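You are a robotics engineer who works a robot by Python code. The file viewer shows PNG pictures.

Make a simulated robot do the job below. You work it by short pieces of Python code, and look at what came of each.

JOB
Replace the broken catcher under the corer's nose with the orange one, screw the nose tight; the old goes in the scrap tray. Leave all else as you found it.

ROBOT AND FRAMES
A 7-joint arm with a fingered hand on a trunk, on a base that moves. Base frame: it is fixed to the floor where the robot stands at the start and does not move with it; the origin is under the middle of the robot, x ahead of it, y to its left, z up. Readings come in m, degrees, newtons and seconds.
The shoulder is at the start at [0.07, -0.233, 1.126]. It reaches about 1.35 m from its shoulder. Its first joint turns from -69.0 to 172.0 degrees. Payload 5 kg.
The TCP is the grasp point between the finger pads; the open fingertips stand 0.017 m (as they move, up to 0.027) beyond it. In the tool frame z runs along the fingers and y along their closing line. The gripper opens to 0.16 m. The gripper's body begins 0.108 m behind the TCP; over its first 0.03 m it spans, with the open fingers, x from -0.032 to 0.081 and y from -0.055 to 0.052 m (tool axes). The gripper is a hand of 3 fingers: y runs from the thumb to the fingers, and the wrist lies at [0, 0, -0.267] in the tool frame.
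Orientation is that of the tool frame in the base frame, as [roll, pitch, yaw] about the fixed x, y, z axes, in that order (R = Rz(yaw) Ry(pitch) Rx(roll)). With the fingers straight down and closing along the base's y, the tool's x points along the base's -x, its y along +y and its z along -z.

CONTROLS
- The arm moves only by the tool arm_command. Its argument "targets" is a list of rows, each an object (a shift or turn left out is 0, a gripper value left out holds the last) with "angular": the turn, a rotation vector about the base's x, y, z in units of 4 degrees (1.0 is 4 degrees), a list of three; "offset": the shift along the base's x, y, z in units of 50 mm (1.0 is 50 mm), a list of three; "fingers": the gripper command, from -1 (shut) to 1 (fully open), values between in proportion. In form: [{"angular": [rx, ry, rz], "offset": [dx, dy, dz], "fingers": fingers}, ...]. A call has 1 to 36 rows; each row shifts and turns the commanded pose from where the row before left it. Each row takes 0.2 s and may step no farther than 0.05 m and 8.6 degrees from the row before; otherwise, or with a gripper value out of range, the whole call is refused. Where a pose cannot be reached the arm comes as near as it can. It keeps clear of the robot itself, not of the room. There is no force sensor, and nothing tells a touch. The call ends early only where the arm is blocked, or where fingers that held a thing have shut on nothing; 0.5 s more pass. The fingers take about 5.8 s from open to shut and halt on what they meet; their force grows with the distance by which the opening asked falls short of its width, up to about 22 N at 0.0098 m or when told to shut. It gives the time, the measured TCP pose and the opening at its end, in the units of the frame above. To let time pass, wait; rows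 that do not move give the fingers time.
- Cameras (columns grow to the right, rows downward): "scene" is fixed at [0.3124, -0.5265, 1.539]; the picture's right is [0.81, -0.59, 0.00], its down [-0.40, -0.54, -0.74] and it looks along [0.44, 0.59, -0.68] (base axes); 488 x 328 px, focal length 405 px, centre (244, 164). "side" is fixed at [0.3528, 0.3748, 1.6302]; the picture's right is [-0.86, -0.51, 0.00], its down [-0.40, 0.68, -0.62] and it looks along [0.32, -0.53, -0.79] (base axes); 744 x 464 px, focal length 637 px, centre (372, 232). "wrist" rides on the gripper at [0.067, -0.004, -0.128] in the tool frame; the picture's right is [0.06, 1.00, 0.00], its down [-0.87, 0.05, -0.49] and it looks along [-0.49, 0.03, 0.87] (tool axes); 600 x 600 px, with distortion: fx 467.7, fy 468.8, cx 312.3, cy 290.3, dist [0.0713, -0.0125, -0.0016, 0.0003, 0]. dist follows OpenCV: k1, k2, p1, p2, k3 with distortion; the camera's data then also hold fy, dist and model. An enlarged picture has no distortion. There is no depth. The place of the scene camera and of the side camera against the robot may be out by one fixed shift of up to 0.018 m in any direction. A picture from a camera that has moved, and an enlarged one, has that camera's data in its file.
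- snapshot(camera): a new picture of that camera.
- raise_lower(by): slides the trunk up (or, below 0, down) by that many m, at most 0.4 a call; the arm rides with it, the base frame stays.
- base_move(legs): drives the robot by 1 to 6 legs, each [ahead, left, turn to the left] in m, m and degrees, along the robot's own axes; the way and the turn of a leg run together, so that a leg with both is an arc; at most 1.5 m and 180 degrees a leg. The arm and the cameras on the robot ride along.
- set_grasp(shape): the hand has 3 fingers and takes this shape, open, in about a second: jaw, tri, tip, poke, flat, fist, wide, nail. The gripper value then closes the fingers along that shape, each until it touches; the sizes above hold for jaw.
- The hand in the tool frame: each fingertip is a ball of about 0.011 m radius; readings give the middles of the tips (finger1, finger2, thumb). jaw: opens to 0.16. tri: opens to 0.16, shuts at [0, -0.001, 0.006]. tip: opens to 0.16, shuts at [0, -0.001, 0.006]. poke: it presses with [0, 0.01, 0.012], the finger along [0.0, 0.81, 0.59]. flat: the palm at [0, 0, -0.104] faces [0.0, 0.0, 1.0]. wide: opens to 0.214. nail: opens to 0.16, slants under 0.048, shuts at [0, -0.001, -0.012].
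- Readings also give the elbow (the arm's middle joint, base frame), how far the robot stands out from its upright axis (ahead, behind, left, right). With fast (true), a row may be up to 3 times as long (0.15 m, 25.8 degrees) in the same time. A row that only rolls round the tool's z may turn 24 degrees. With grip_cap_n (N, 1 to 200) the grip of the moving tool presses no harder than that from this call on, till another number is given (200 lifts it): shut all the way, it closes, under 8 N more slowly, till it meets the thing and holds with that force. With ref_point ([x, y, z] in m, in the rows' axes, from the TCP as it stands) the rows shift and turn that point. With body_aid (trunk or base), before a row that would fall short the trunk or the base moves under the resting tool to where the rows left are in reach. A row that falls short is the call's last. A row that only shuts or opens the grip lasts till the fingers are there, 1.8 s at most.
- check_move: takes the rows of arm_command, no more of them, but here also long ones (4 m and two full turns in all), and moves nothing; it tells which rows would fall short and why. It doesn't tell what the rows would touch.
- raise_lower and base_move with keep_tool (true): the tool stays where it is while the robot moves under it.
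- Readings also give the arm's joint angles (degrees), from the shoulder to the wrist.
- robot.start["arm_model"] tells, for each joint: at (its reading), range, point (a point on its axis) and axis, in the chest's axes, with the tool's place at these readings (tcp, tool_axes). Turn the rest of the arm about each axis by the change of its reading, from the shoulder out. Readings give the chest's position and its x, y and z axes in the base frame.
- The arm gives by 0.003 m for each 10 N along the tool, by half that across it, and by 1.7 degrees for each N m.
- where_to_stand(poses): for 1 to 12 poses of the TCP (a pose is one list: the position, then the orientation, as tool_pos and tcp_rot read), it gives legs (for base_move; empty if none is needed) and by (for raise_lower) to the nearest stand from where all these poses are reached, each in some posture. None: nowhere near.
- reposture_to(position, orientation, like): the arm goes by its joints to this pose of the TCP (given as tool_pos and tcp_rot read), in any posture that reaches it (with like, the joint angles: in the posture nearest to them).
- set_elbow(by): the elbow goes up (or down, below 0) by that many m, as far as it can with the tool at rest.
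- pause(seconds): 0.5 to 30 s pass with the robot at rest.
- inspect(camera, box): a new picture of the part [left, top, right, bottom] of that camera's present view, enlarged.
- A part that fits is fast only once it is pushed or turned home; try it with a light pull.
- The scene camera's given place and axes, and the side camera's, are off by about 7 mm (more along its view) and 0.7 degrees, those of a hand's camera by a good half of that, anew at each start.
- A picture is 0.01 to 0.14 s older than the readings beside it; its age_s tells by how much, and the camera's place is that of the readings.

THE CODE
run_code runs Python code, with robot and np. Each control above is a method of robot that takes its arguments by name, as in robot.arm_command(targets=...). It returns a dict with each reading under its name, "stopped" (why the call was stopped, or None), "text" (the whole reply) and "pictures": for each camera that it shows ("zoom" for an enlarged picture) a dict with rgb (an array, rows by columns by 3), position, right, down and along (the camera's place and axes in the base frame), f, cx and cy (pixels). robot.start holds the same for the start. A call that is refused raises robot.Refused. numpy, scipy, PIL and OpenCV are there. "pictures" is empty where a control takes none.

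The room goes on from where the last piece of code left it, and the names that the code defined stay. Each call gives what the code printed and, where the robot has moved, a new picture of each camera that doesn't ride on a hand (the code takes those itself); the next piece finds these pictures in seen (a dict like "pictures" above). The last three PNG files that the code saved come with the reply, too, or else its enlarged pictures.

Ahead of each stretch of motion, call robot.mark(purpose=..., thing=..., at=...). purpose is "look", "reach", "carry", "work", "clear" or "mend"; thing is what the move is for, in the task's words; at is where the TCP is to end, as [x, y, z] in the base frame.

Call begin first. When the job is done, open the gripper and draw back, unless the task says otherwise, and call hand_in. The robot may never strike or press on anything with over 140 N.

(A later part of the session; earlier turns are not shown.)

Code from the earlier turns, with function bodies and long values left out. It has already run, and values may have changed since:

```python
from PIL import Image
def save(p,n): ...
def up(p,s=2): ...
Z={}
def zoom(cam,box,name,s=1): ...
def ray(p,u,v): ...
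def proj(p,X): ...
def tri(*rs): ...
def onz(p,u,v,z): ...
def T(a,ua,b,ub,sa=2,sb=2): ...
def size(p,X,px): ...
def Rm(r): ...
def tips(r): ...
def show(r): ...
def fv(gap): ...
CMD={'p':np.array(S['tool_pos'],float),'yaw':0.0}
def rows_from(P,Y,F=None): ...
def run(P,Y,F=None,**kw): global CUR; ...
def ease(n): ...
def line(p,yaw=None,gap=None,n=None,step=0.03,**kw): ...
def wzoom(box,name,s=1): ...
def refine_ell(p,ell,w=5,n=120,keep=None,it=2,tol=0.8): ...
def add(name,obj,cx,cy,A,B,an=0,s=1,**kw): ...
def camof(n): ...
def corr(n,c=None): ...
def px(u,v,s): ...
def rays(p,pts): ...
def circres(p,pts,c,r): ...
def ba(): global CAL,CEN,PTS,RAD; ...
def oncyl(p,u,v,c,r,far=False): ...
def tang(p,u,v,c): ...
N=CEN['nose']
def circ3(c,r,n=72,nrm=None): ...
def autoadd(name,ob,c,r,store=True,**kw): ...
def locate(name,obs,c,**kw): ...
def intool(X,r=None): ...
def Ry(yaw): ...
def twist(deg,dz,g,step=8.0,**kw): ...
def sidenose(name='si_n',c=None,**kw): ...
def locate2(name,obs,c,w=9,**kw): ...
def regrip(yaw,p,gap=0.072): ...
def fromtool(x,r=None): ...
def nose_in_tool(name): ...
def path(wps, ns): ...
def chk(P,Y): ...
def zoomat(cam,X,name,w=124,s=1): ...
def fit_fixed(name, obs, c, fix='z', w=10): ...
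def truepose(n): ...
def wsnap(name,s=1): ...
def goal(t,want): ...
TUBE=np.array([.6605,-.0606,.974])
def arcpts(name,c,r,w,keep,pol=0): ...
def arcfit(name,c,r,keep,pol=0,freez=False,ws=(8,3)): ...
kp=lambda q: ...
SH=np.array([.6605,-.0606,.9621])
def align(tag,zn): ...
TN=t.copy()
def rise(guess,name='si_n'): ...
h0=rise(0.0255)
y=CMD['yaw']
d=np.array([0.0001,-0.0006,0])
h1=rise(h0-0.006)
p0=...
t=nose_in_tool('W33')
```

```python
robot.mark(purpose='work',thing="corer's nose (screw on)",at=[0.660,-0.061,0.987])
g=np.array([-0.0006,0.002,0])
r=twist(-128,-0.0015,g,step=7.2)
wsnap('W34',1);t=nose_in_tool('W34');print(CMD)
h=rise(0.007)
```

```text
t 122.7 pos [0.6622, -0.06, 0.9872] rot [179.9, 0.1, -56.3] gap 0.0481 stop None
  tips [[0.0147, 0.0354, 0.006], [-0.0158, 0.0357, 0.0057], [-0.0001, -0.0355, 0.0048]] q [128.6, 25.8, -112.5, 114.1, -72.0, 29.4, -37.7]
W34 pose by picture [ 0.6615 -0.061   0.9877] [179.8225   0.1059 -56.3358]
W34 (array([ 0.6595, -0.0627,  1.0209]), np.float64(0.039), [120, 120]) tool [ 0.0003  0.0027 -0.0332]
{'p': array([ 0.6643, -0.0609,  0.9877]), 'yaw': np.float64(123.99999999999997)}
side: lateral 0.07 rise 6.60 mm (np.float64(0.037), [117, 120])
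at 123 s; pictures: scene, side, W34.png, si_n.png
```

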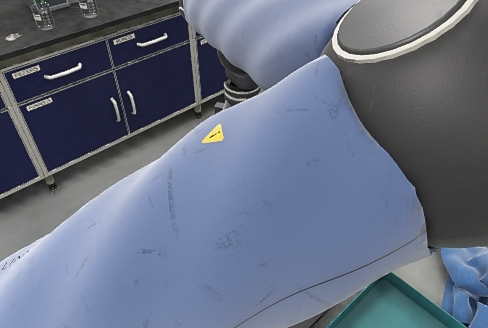

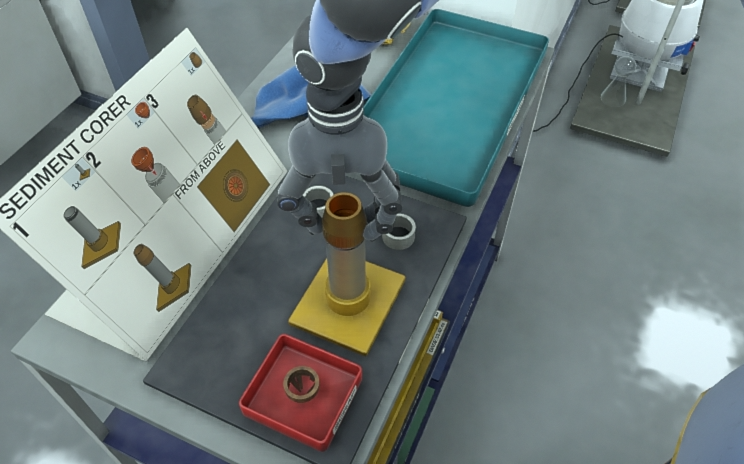

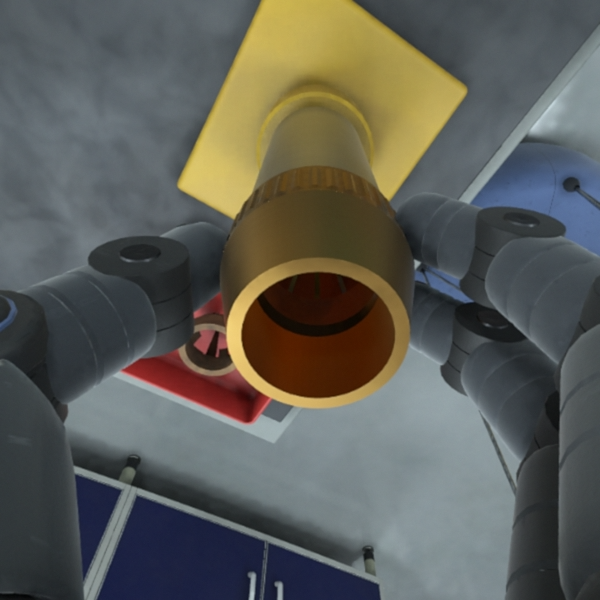

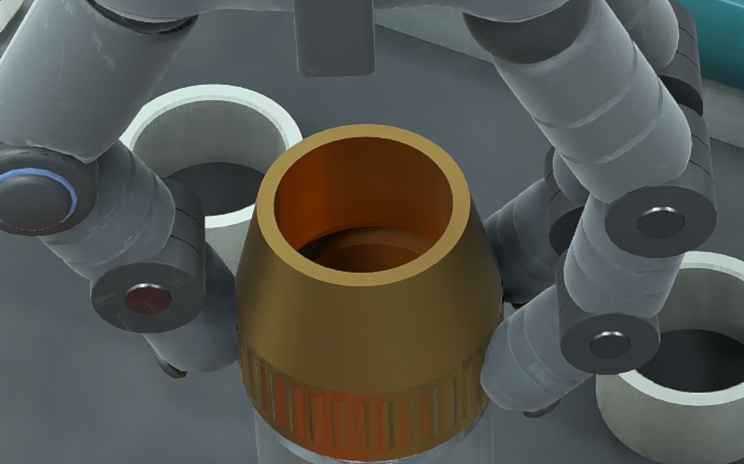

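```python
g=np.array([-0.0006,0.0017,0])
r=twist(-208,-0.001,g,step=8.0)
wsnap('W35',1);t=nose_in_tool('W35');print(CMD)
h=rise(0.0055)
```

```text
t 128.2 pos [0.658, -0.0588, 0.9868] rot [-179.9, 0.2, 95.9] gap 0.0481 stop None
  tips [[0.015, 0.0338, 0.0059], [-0.0149, 0.0343, 0.0061], [-0.0001, -0.0355, 0.0048]] q [128.4, 26.0, -112.3, 114.8, -71.9, 29.0, 170.8]
W35 pose by picture [ 0.6585 -0.0589  0.9874] [-179.9417    0.0487   95.8784]
W35 (array([ 0.6603, -0.0589,  1.0205]), np.float64(0.037), [120, 120]) tool [-0.0002  0.0018 -0.0332]
{'p': array([ 0.6608, -0.0609,  0.9867]), 'yaw': np.float64(-84.00000000000003)}
side: lateral 0.11 rise 5.38 mm (np.float64(0.039), [120, 120])
at 128 s; pictures: scene, side, W35.png, si_n.png
```

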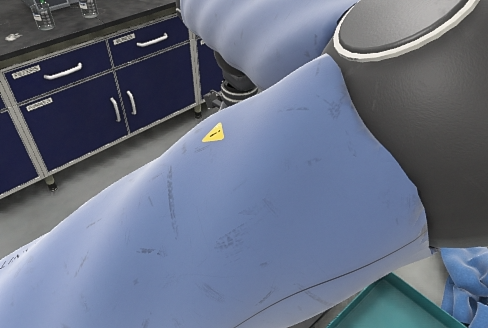

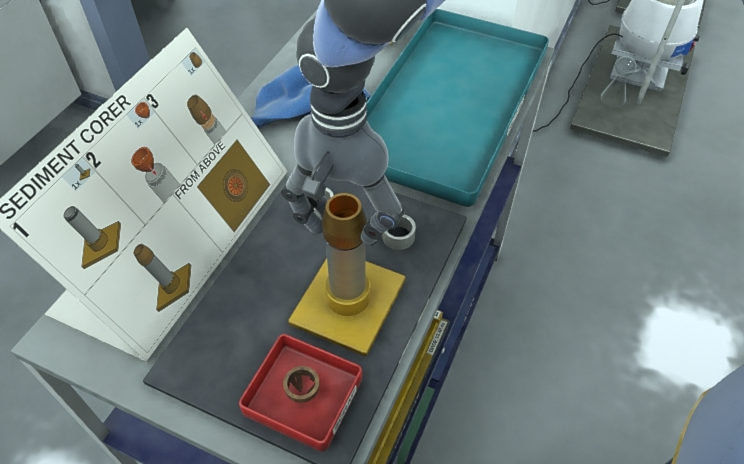

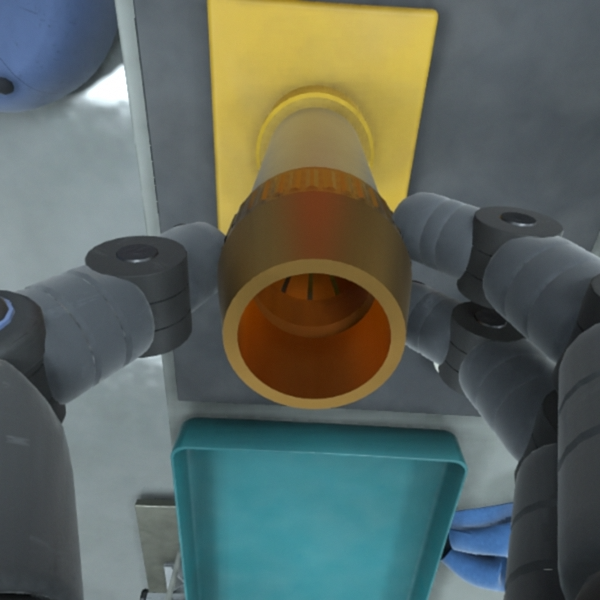

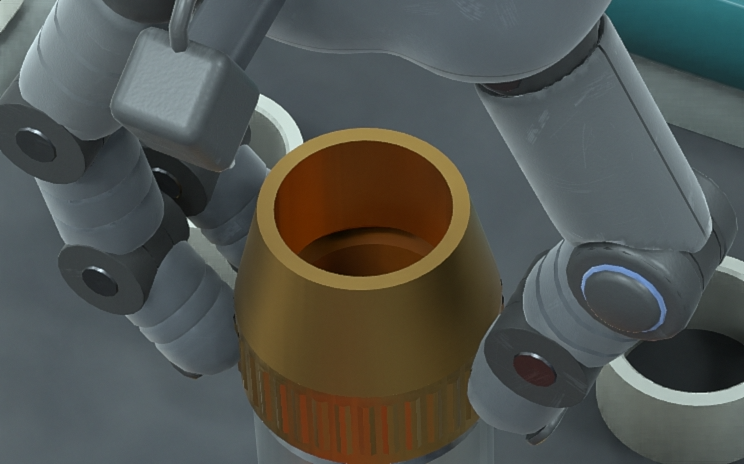

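```python
def stroke(y_from,y_to,z_grip,first=144):
    G=CMD['p']+Ry(CMD['yaw'])@g;p0=CMD['p'].copy();y0=CMD['yaw'];n=int(np.ceil(abs(y_from-y0)/23.0))
    G[2]=z_grip;p=G-Ry(y_from)@g
    P=[p0]*(n+1)+[p,p];Y=[y0]+list(y0+(y_from-y0)*np.arange(1,n+1)/n)+[y_from]*2;F=[fv(0.072)]*(n+1)+[-1,-1]
    first=min(first,y_from-y_to);m=int(np.ceil(first/8))
    for k in range(1,m+1):
        a=first*k/m;P.append(G-[0,0,a*0.0018/360]-Ry(y_from-a)@g);Y.append(y_from-a);F.append(-1)
    r=run(P,Y,F)
    rest=y_to-CMD['yaw']
    if r['stopped'] is None and rest<-1: r=twist(rest,rest*0.0018/360,g)
    return r
for k in range(2):
    r=stroke(252,-84,0.9818+h)
    wsnap('W36',1);t=nose_in_tool('W36');print(CMD)
    hn=rise(h-0.0017);ok=abs(h-hn-0.0017)<0.0005 and r['stopped'] is None;h=hn
    if not ok: break
```

```text
t 138.2 pos [0.6624, -0.0605, 0.9857] rot [179.8, -0.1, -72.2] gap 0.0482 stop None
  tips [[0.015, 0.0338, 0.0059], [-0.0148, 0.0359, 0.0064], [0.0004, -0.0346, 0.0042]] q [132.4, 24.4, -117.9, 114.7, -66.5, 31.0, -20.6]
t 143.4 pos [0.6573, -0.0578, 0.9858] rot [180.0, -0.1, 95.7] gap 0.0477 stop None
  tips [[0.015, 0.0338, 0.0059], [-0.015, 0.0348, 0.005], [-0.0006, -0.0358, 0.0041]] q [129.5, 25.8, -113.7, 115.2, -70.2, 29.3, 171.4]
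W36 pose by picture [ 0.6566 -0.0599  0.9854] [179.8984  -0.1929  95.7846]
W36 (array([ 0.6585, -0.06  ,  1.0177]), np.float64(0.039), [120, 120]) tool [-0.0002  0.0019 -0.0323]
{'p': array([ 0.6608, -0.0609,  0.9855]), 'yaw': np.float64(-84.0)}
side: lateral 0.08 rise 3.40 mm (np.float64(0.043), [120, 120])
t 153.4 pos [0.6624, -0.061, 0.9858] rot [-179.9, 0.0, -72.4] gap 0.0484 stop None
  tips [[0.0151, 0.035, 0.0061], [-0.015, 0.0348, 0.005], [0.0003, -0.0352, 0.0053]] q [131.6, 24.8, -116.9, 114.9, -67.1, 30.2, -20.3]
t 158.5 pos [0.6583, -0.0587, 0.9856] rot [-179.8, -0.1, 95.9] gap 0.0474 stop None
  tips [[0.0144, 0.0345, 0.0074], [-0.0153, 0.0348, 0.0066], [0.0003, -0.0352, 0.0053]] q [128.8, 26.0, -112.8, 115.1, -71.2, 29.1, 171.0]
W36 pose by picture [ 0.6579 -0.0594  0.9851] [179.9947  -0.0002  95.9211]
W36 (array([ 0.6597, -0.0589,  1.0162]), np.float64(0.034), [120, 120]) tool [ 0.0003  0.0019 -0.0311]
{'p': array([ 0.6608, -0.0609,  0.9835]), 'yaw': np.float64(-84.0)}
side: lateral 0.06 rise 1.42 mm (np.float64(0.041), [119, 120])
at 158 s; pictures: scene, side, W36.png, si_n.png
```

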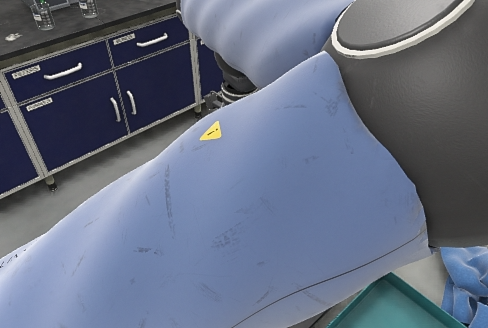

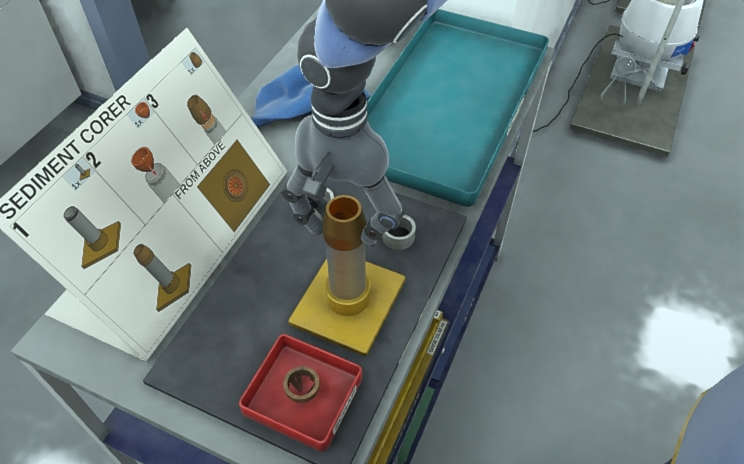

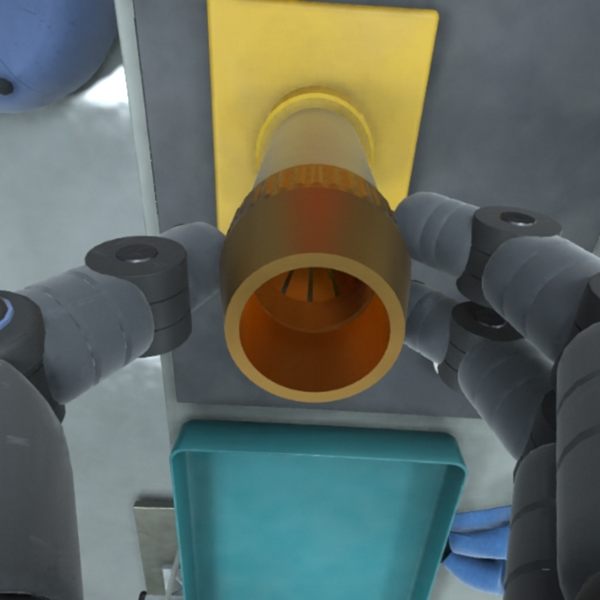

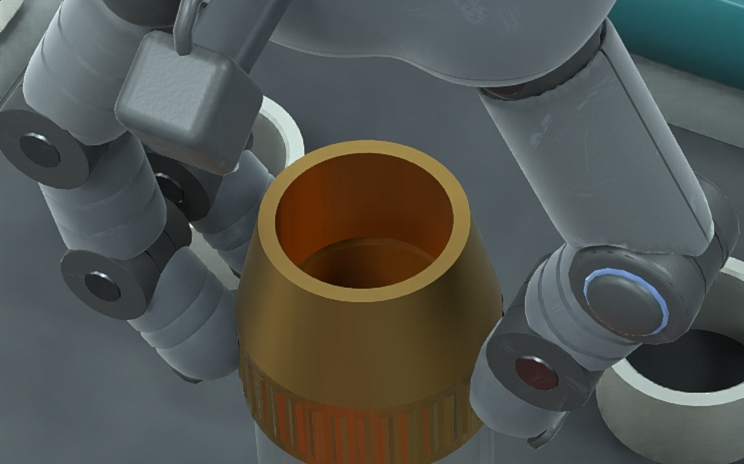

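```python
robot.mark(purpose='work',thing="corer's nose (screw tight)",at=[0.659,-0.061,0.981])
r=stroke(212,-20,0.9815)
wsnap('W37',1);t=nose_in_tool('W37');print(CMD)
h=rise(0.0)
wzoom([240,140,390,240],'w_k0')
zoom('side',[230,250,420,460],'si_base2',1)
```

```text
t 166.8 pos [0.6606, -0.0615, 0.9858] rot [-179.8, 0.1, -112.0] gap 0.0476 stop None
  tips [[0.0158, 0.0342, 0.0067], [-0.0153, 0.0348, 0.0066], [-0.0007, -0.036, 0.0051]] q [131.5, 25.0, -116.8, 115.3, -67.3, 29.8, 19.4]
t 169.4 pos [0.6574, -0.0612, 0.9841] rot [-179.9, -0.1, 160.0] gap 0.0472 stop None
  tips [[0.0158, 0.0342, 0.0067], [-0.0153, 0.0348, 0.0066], [-0.0007, -0.036, 0.0051]] q [129.3, 25.9, -113.7, 115.1, -70.6, 29.3, 106.8]
W37 pose by picture [ 0.6579 -0.0629  0.9845] [-179.8173   -0.202   159.9765]
W37 (array([ 0.6582, -0.0613,  1.0153]), np.float64(0.036), [115, 120]) tool [ 0.0004  0.0015 -0.0308]
{'p': array([ 0.6614, -0.0628,  0.9803]), 'yaw': np.float64(-20.0)}
side: lateral 0.00 rise 0.10 mm (np.float64(0.055), [102, 104])
at 169 s; pictures: scene, side, si_n.png, w_k0.png, si_base2.png
```

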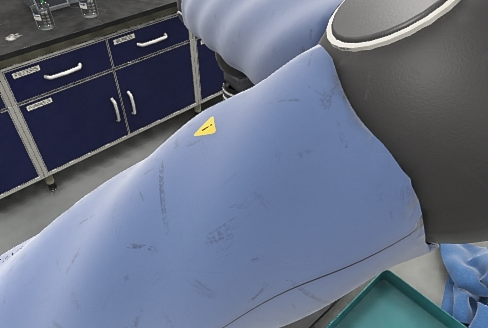

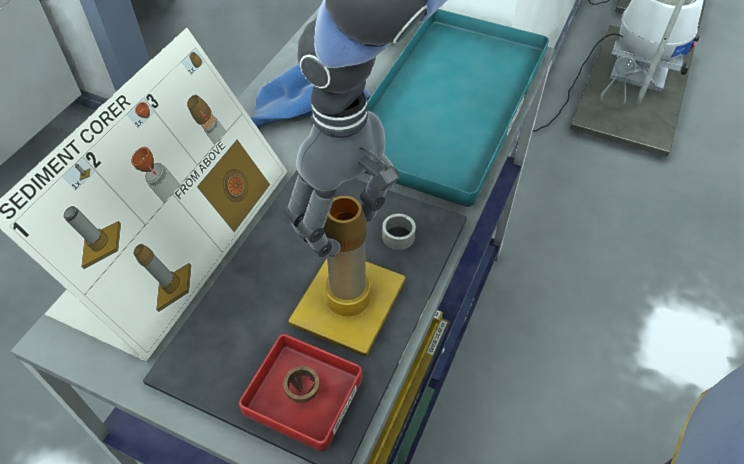

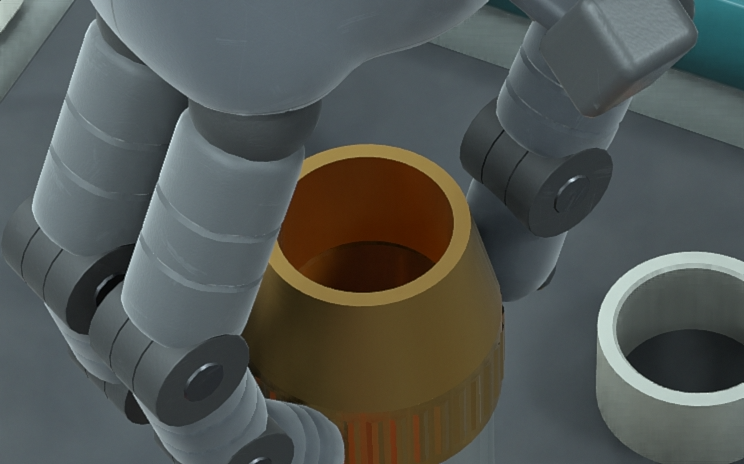

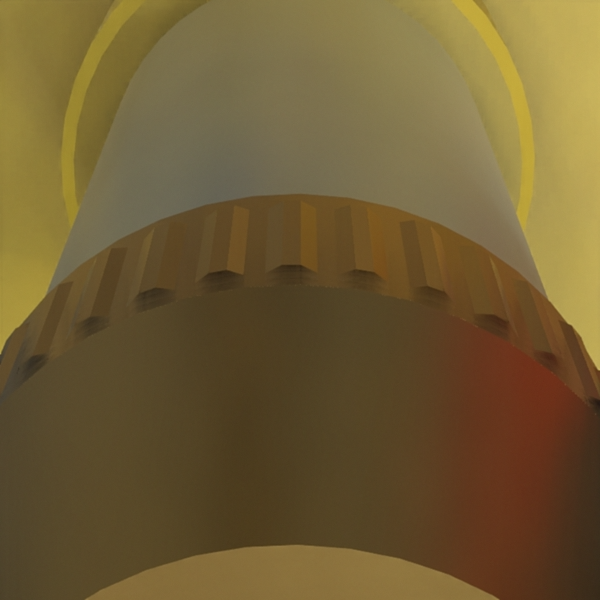

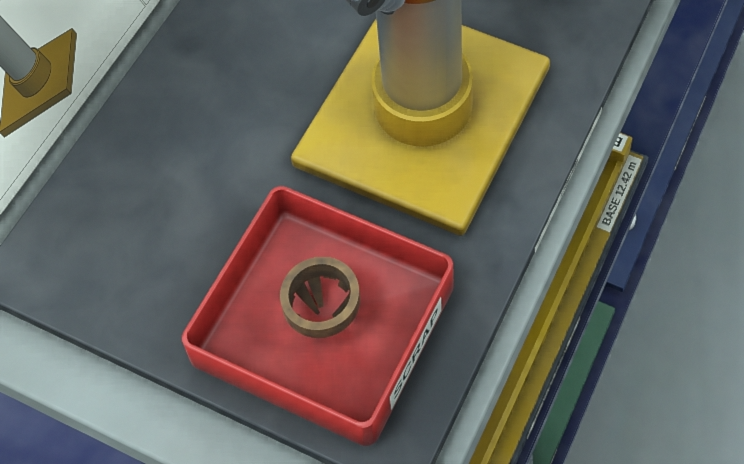

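```python
r=twist(-25,0,g,step=5.0)
h=rise(0.0)
wzoom([240,140,390,240],'w_k1')
zoom('side',[230,250,420,460],'si_base2',1)
```

```text
t 170.7 pos [0.6575, -0.0617, 0.9846] rot [-179.9, 0.1, 134.7] gap 0.0472 stop None
  tips [[0.0158, 0.0342, 0.0067], [-0.0153, 0.0348, 0.0066], [-0.0007, -0.036, 0.0051]] q [130.5, 25.4, -115.4, 115.3, -68.8, 29.7, 132.5]
side: lateral 0.03 rise -0.07 mm (np.float64(0.045), [109, 115])
at 171 s; pictures: scene, side, si_n.png, w_k1.png, si_base2.png
```

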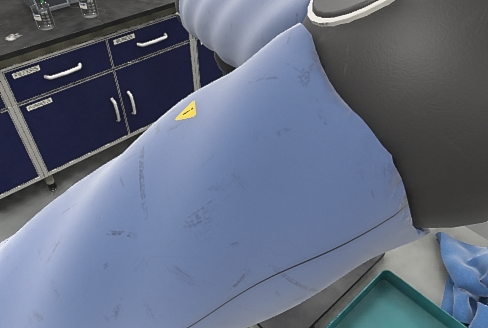

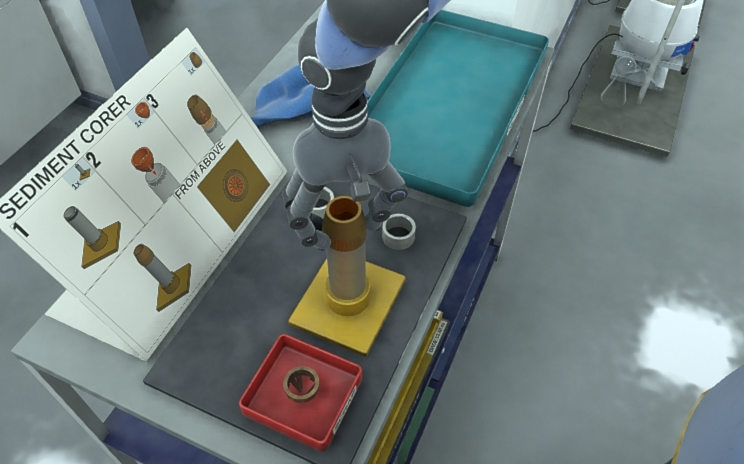

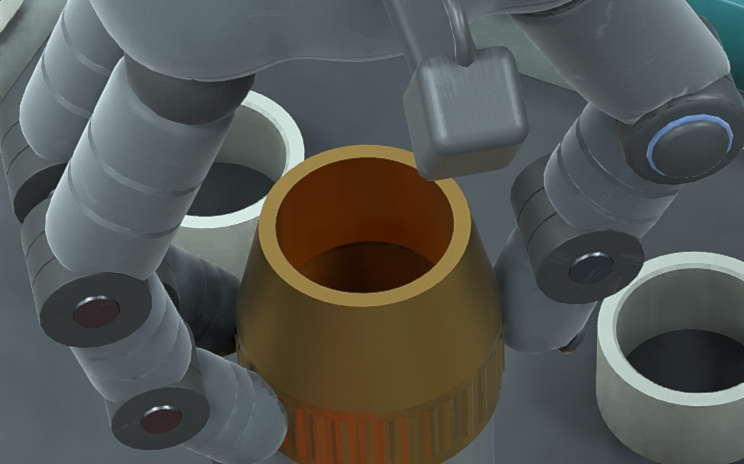

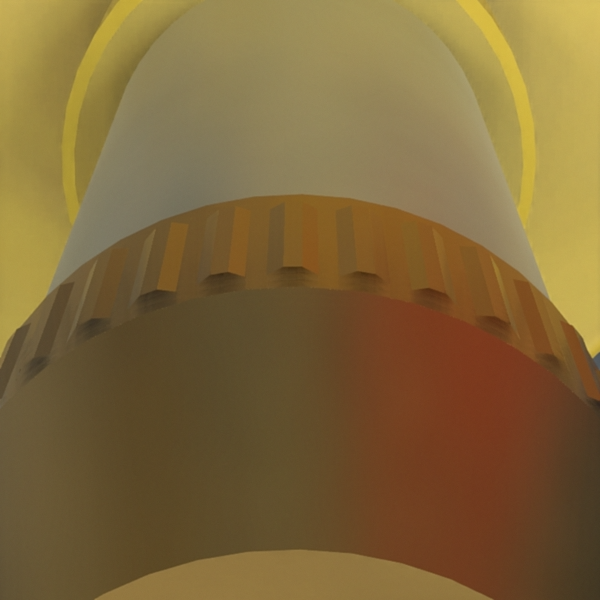

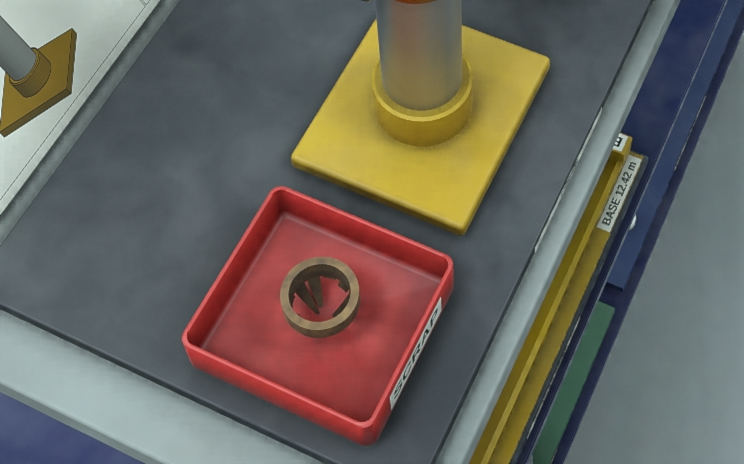

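```python
r=twist(-24,0,g,step=5.0)
h=rise(0.0)
wzoom([240,140,390,240],'w_k2')
zoom('side',[230,250,420,460],'si_base2',1)
```

```text
t 172.1 pos [0.6573, -0.0612, 0.9848] rot [179.8, 0.1, 111.0] gap 0.0471 stop None
  tips [[0.0152, 0.0341, 0.0068], [-0.0153, 0.0348, 0.0066], [-0.0007, -0.036, 0.0051]] q [129.4, 25.9, -113.8, 115.4, -70.2, 28.9, 156.2]
side: lateral -0.01 rise -0.21 mm (np.float64(0.042), [106, 106])
at 172 s; pictures: scene, side, si_n.png, w_k2.png, si_base2.png
```

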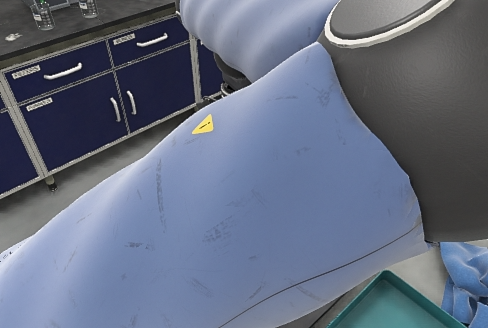

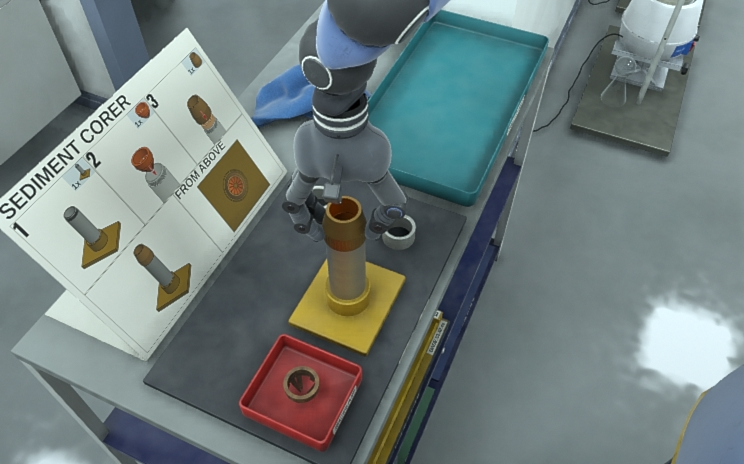

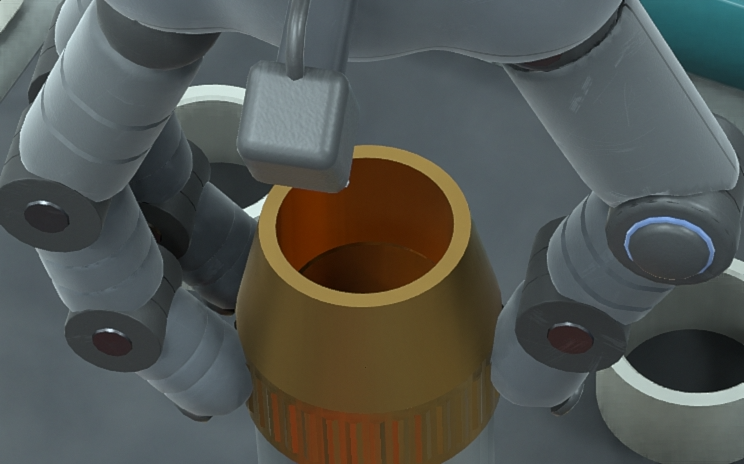

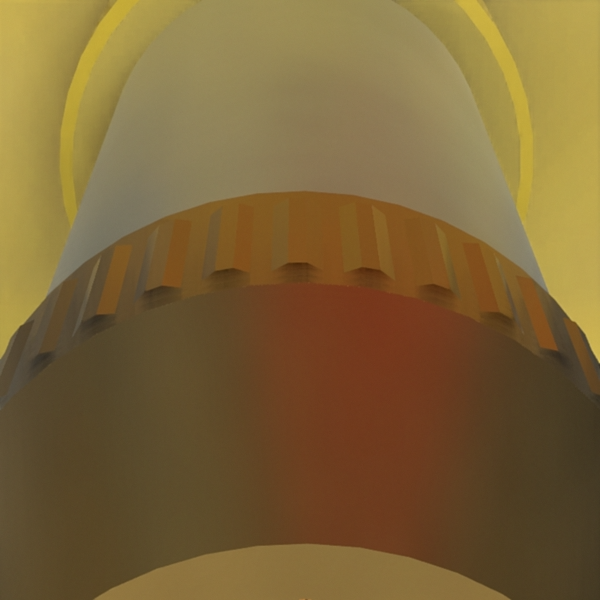

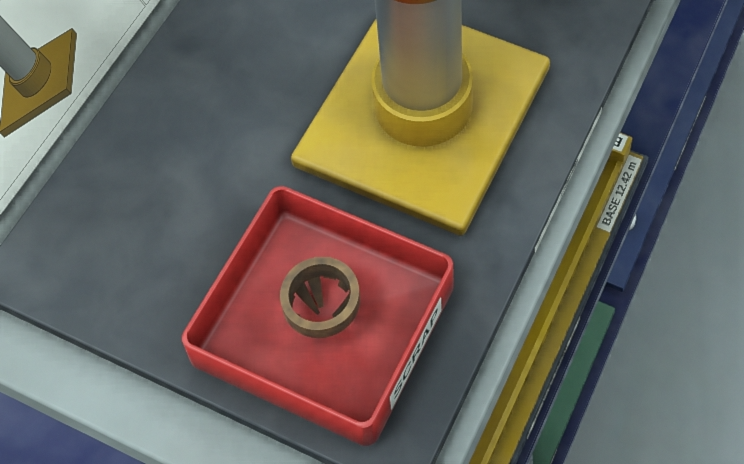

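```python
r=twist(-15,0,g,step=5.0)
h=rise(0.0)
wzoom([240,140,390,240],'w_k3')
zoom('side',[283,195,407,272],'si_b',1)
```

```text
t 173.0 pos [0.6574, -0.0579, 0.9839] rot [180.0, 0.1, 95.9] gap 0.0467 stop None
  tips [[0.0154, 0.035, 0.0069], [-0.0149, 0.0364, 0.0069], [0.0, -0.0358, 0.0046]] q [128.1, 26.2, -112.0, 115.2, -71.9, 28.5, 171.1]
side: lateral -0.01 rise -0.28 mm (np.float64(0.039), [119, 120])
at 173 s; pictures: scene, side, si_n.png, w_k3.png, si_b.png
```

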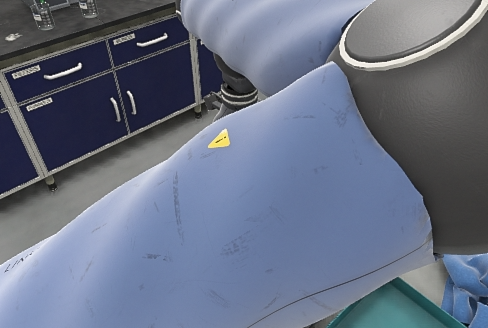

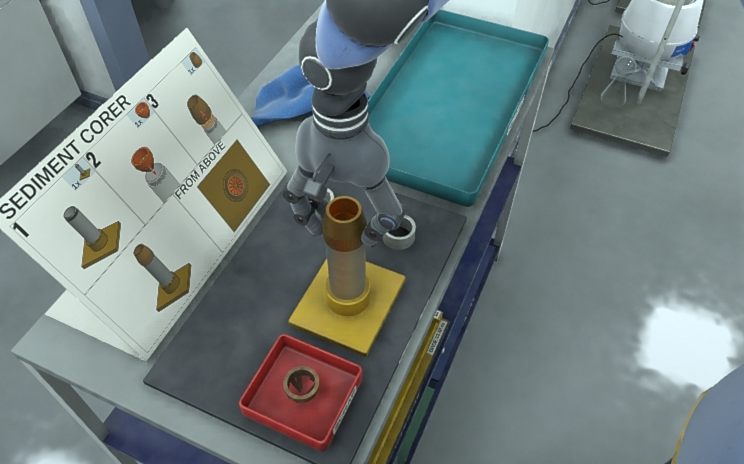

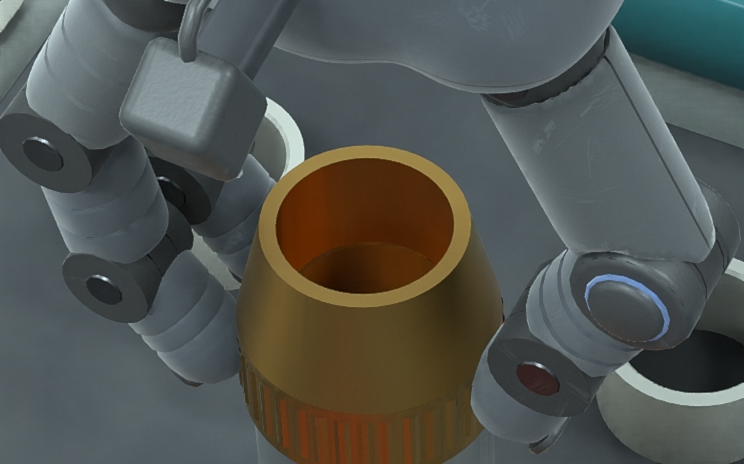

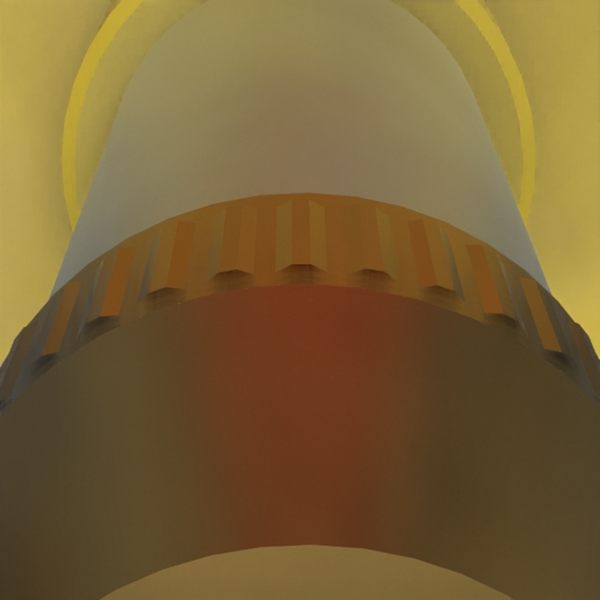

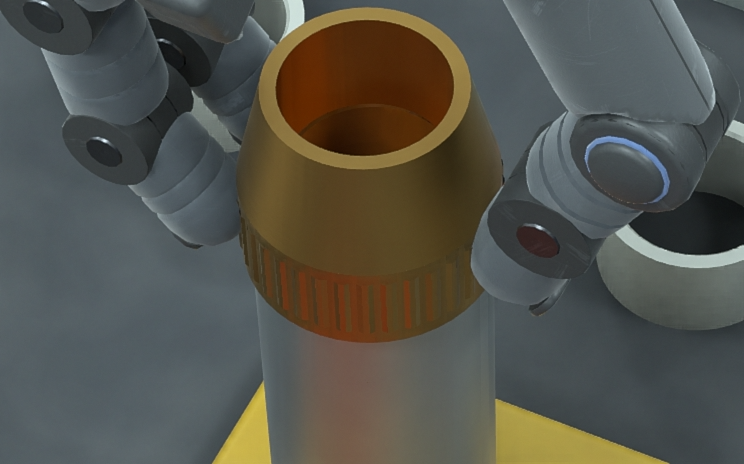

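```python
robot.mark(purpose='work',thing="corer's nose (screw tight)",at=[0.662,-0.061,0.982])
r=stroke(156,148,0.9805)
h=rise(0.0)
wzoom([240,140,390,240],'w_k4')
r=twist(-25,0,g,step=5.0)
h=rise(0.0)
wzoom([240,140,390,240],'w_k5')
zoom('side',[230,250,420,460],'si_base2',1)
Image.fromarray(np.hstack([Z['w_k4']['rgb'],Z['w_k5']['rgb']]).astype(np.uint8)).save('kk.png')
```

```text
t 177.4 pos [0.6616, -0.0599, 0.9855] rot [-180.0, 0.2, -31.8] gap 0.0487 stop None
  tips [[0.0154, 0.0357, 0.0072], [-0.0149, 0.0364, 0.0069], [-0.0002, -0.0371, 0.0049]] q [139.4, 20.5, -128.0, 115.6, -54.8, 33.8, -58.0]
side: lateral -0.00 rise -0.27 mm (np.float64(0.04), [116, 120])
t 178.8 pos [0.6604, -0.0598, 0.985] rot [-179.8, 0.2, -56.9] gap 0.0491 stop None
  tips [[0.0157, 0.0345, 0.006], [-0.0148, 0.0342, 0.0064], [0.0007, -0.0353, 0.004]] q [137.2, 22.0, -125.0, 115.6, -58.3, 32.7, -33.8]
side: lateral -0.02 rise -0.43 mm (np.float64(0.039), [116, 120])
at 179 s; pictures: scene, side, w_k5.png, si_base2.png, kk.png
```

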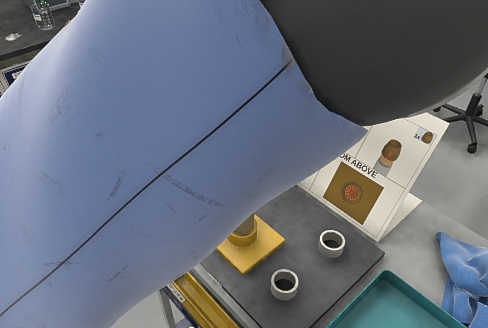

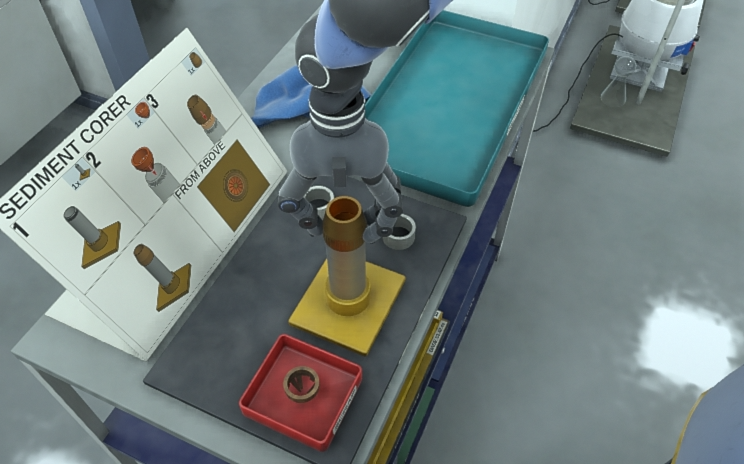

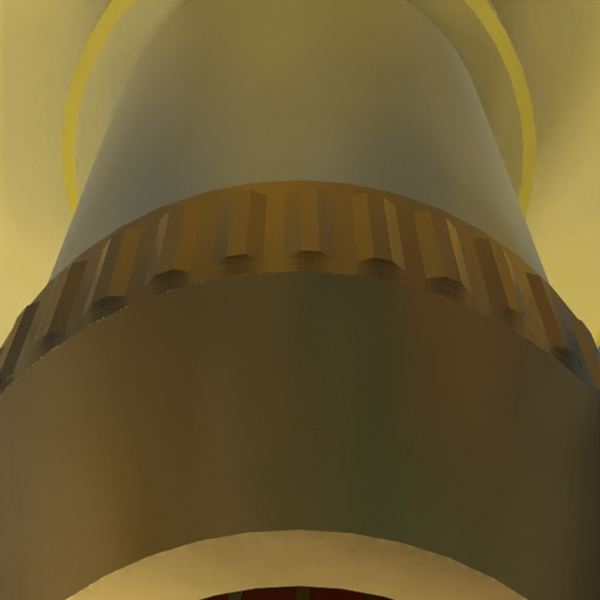

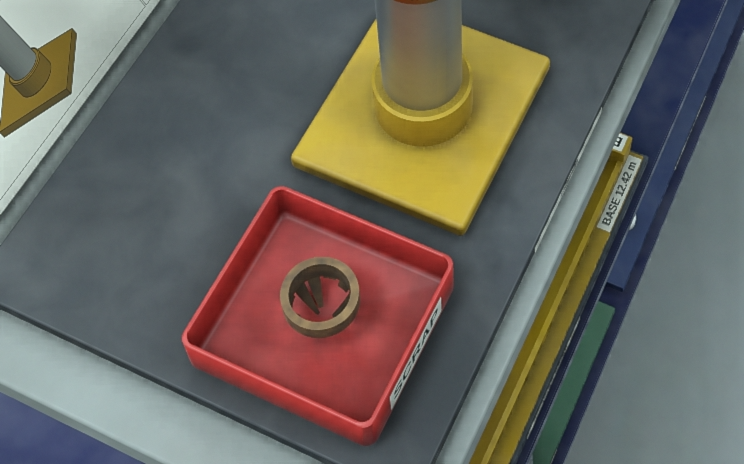

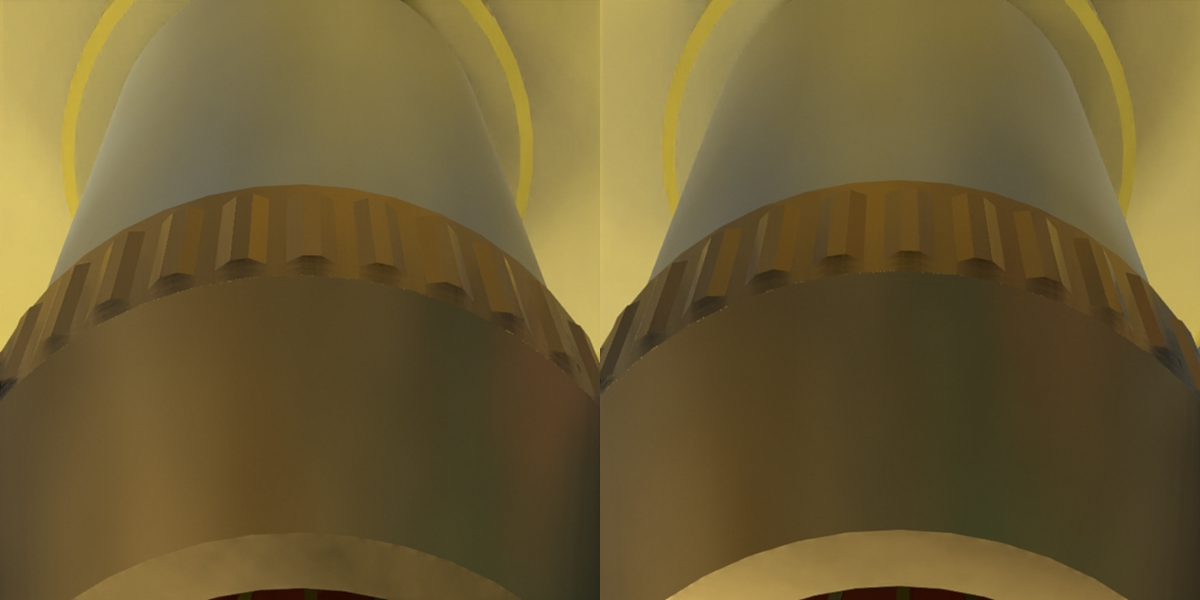

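```python
def tighten(deg,prev,new):
    global h
    r=twist(-deg,0,g,step=5.0)
    h=rise(0.0)
    wzoom([240,140,390,240],new)
    zoom('side',[283,195,407,272],'si_b',1)
    zoom('side',[230,250,420,460],'si_base2',1)
    Image.fromarray(np.hstack([Z[prev]['rgb'],Z[new]['rgb']]).astype(np.uint8)).save('kk.png')
tighten(25,'w_k5','w_k6')
```

```text
t 180.1 pos [0.6609, -0.0601, 0.9849] rot [-179.8, 0.3, -82.2] gap 0.0491 stop None
  tips [[0.0155, 0.0342, 0.0062], [-0.0148, 0.0342, 0.0064], [0.0, -0.0357, 0.0042]] q [135.6, 23.2, -122.7, 115.6, -60.7, 31.8, -9.2]
side: lateral -0.02 rise -0.58 mm (np.float64(0.043), [116, 120])
at 180 s; pictures: scene, side, si_b.png, si_base2.png, kk.png
```

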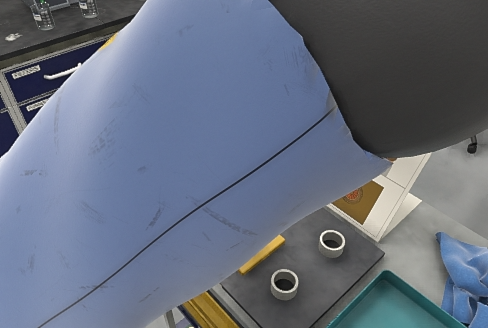

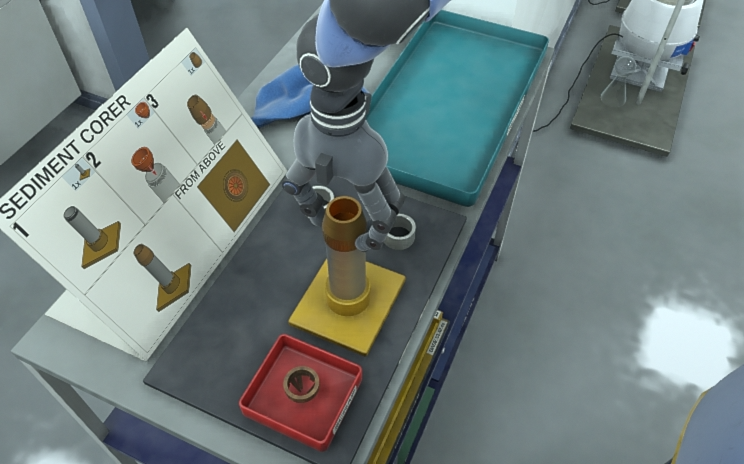

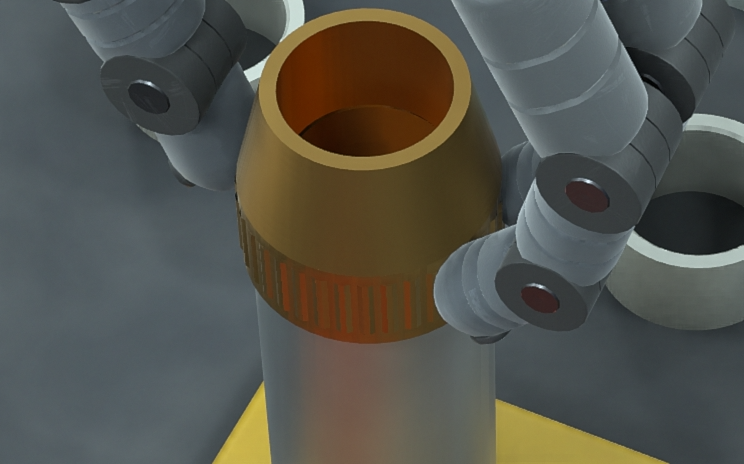

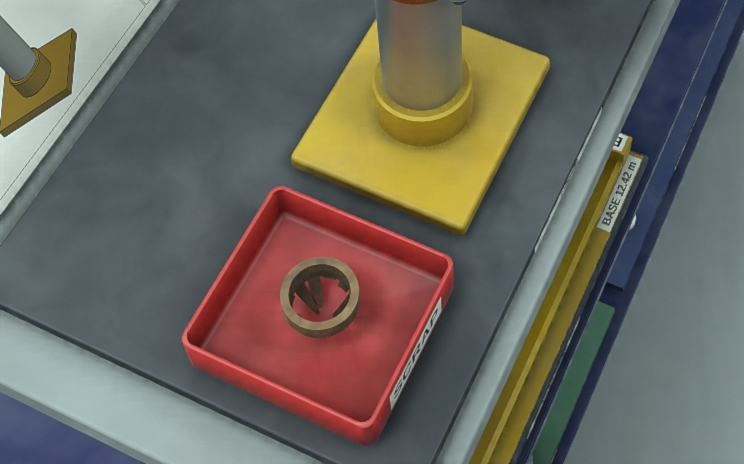

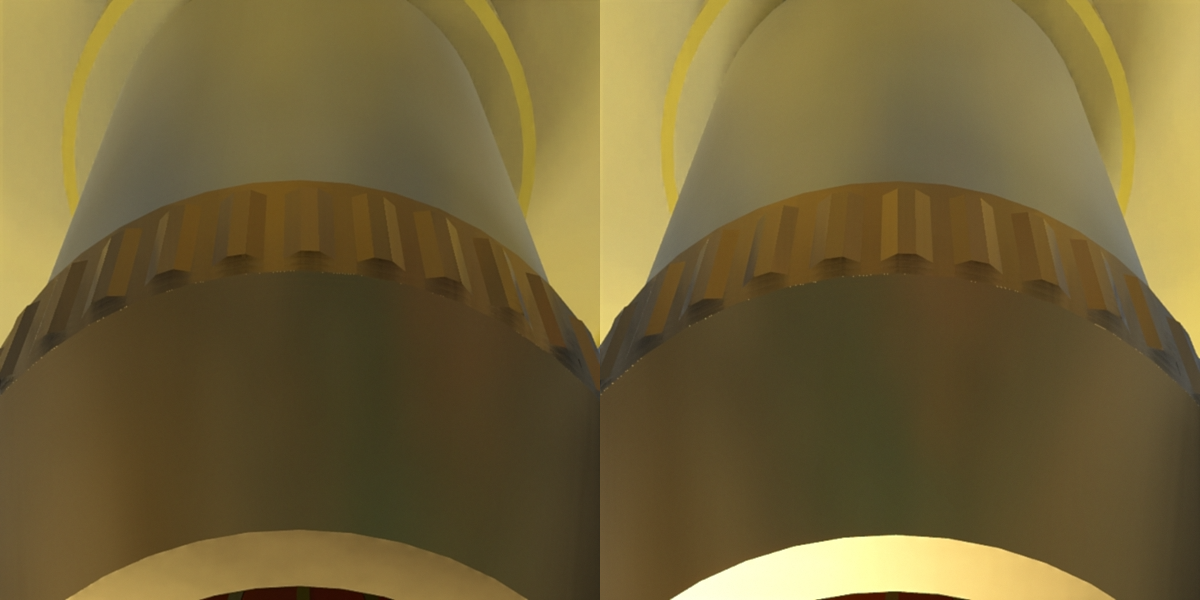

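```python
tighten(25,'w_k6','w_k7')
```

```text
t 181.4 pos [0.661, -0.0612, 0.9839] rot [179.8, -0.1, -107.0] gap 0.0491 stop None
  tips [[0.0155, 0.0342, 0.0062], [-0.0148, 0.0342, 0.0064], [0.0, -0.0357, 0.0042]] q [134.4, 23.5, -121.1, 115.3, -62.8, 31.6, 15.2]
side: lateral 0.03 rise -0.76 mm (np.float64(0.072), [78, 78])
at 181 s; pictures: scene, side, si_b.png, si_base2.png, kk.png
```

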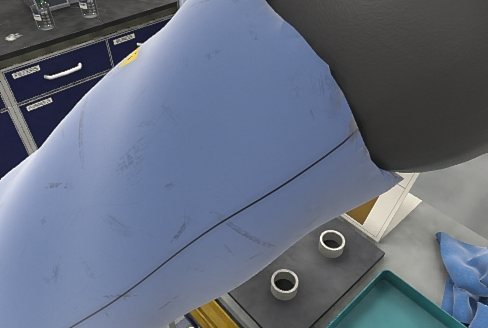

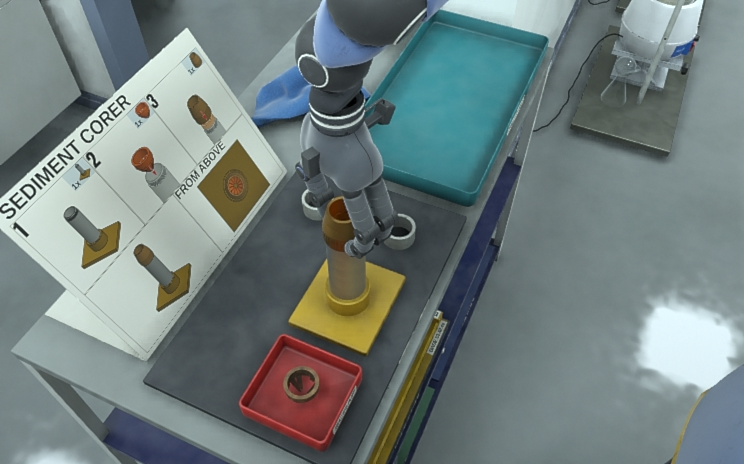

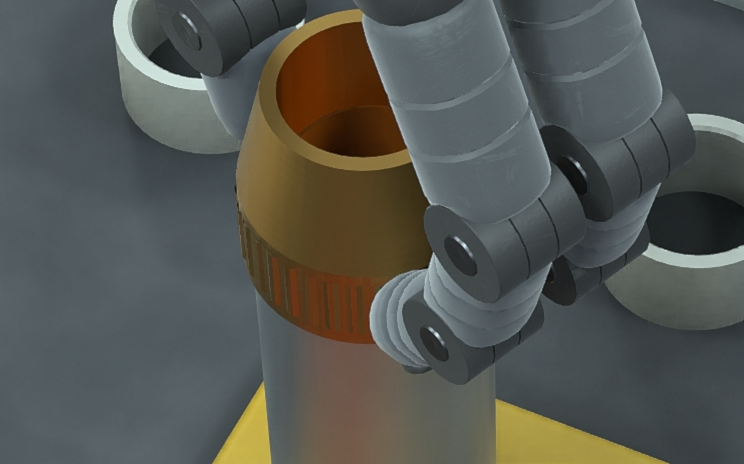

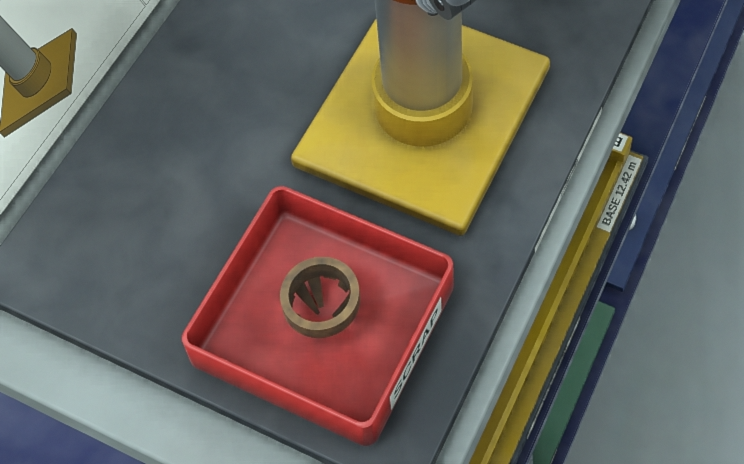

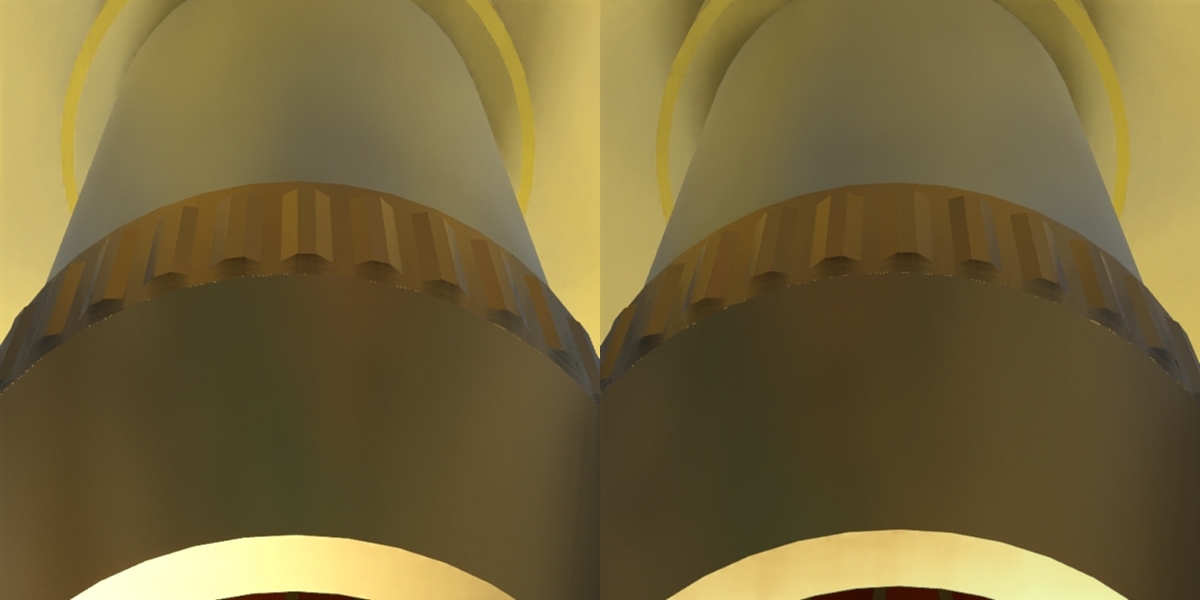

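```python
tighten(70,'w_k7','w_k8')
```

```text
t 184.5 pos [0.6593, -0.0611, 0.9848] rot [179.9, 0.1, -177.1] gap 0.0491 stop None
  tips [[0.0155, 0.0342, 0.0062], [-0.0148, 0.0342, 0.0064], [0.0, -0.0357, 0.0042]] q [130.4, 25.7, -115.2, 115.3, -68.8, 29.5, 84.2]
side: lateral -0.06 rise -1.16 mm (np.float64(0.133), [74, 78])
at 184 s; pictures: scene, side, si_b.png, si_base2.png, kk.png
```

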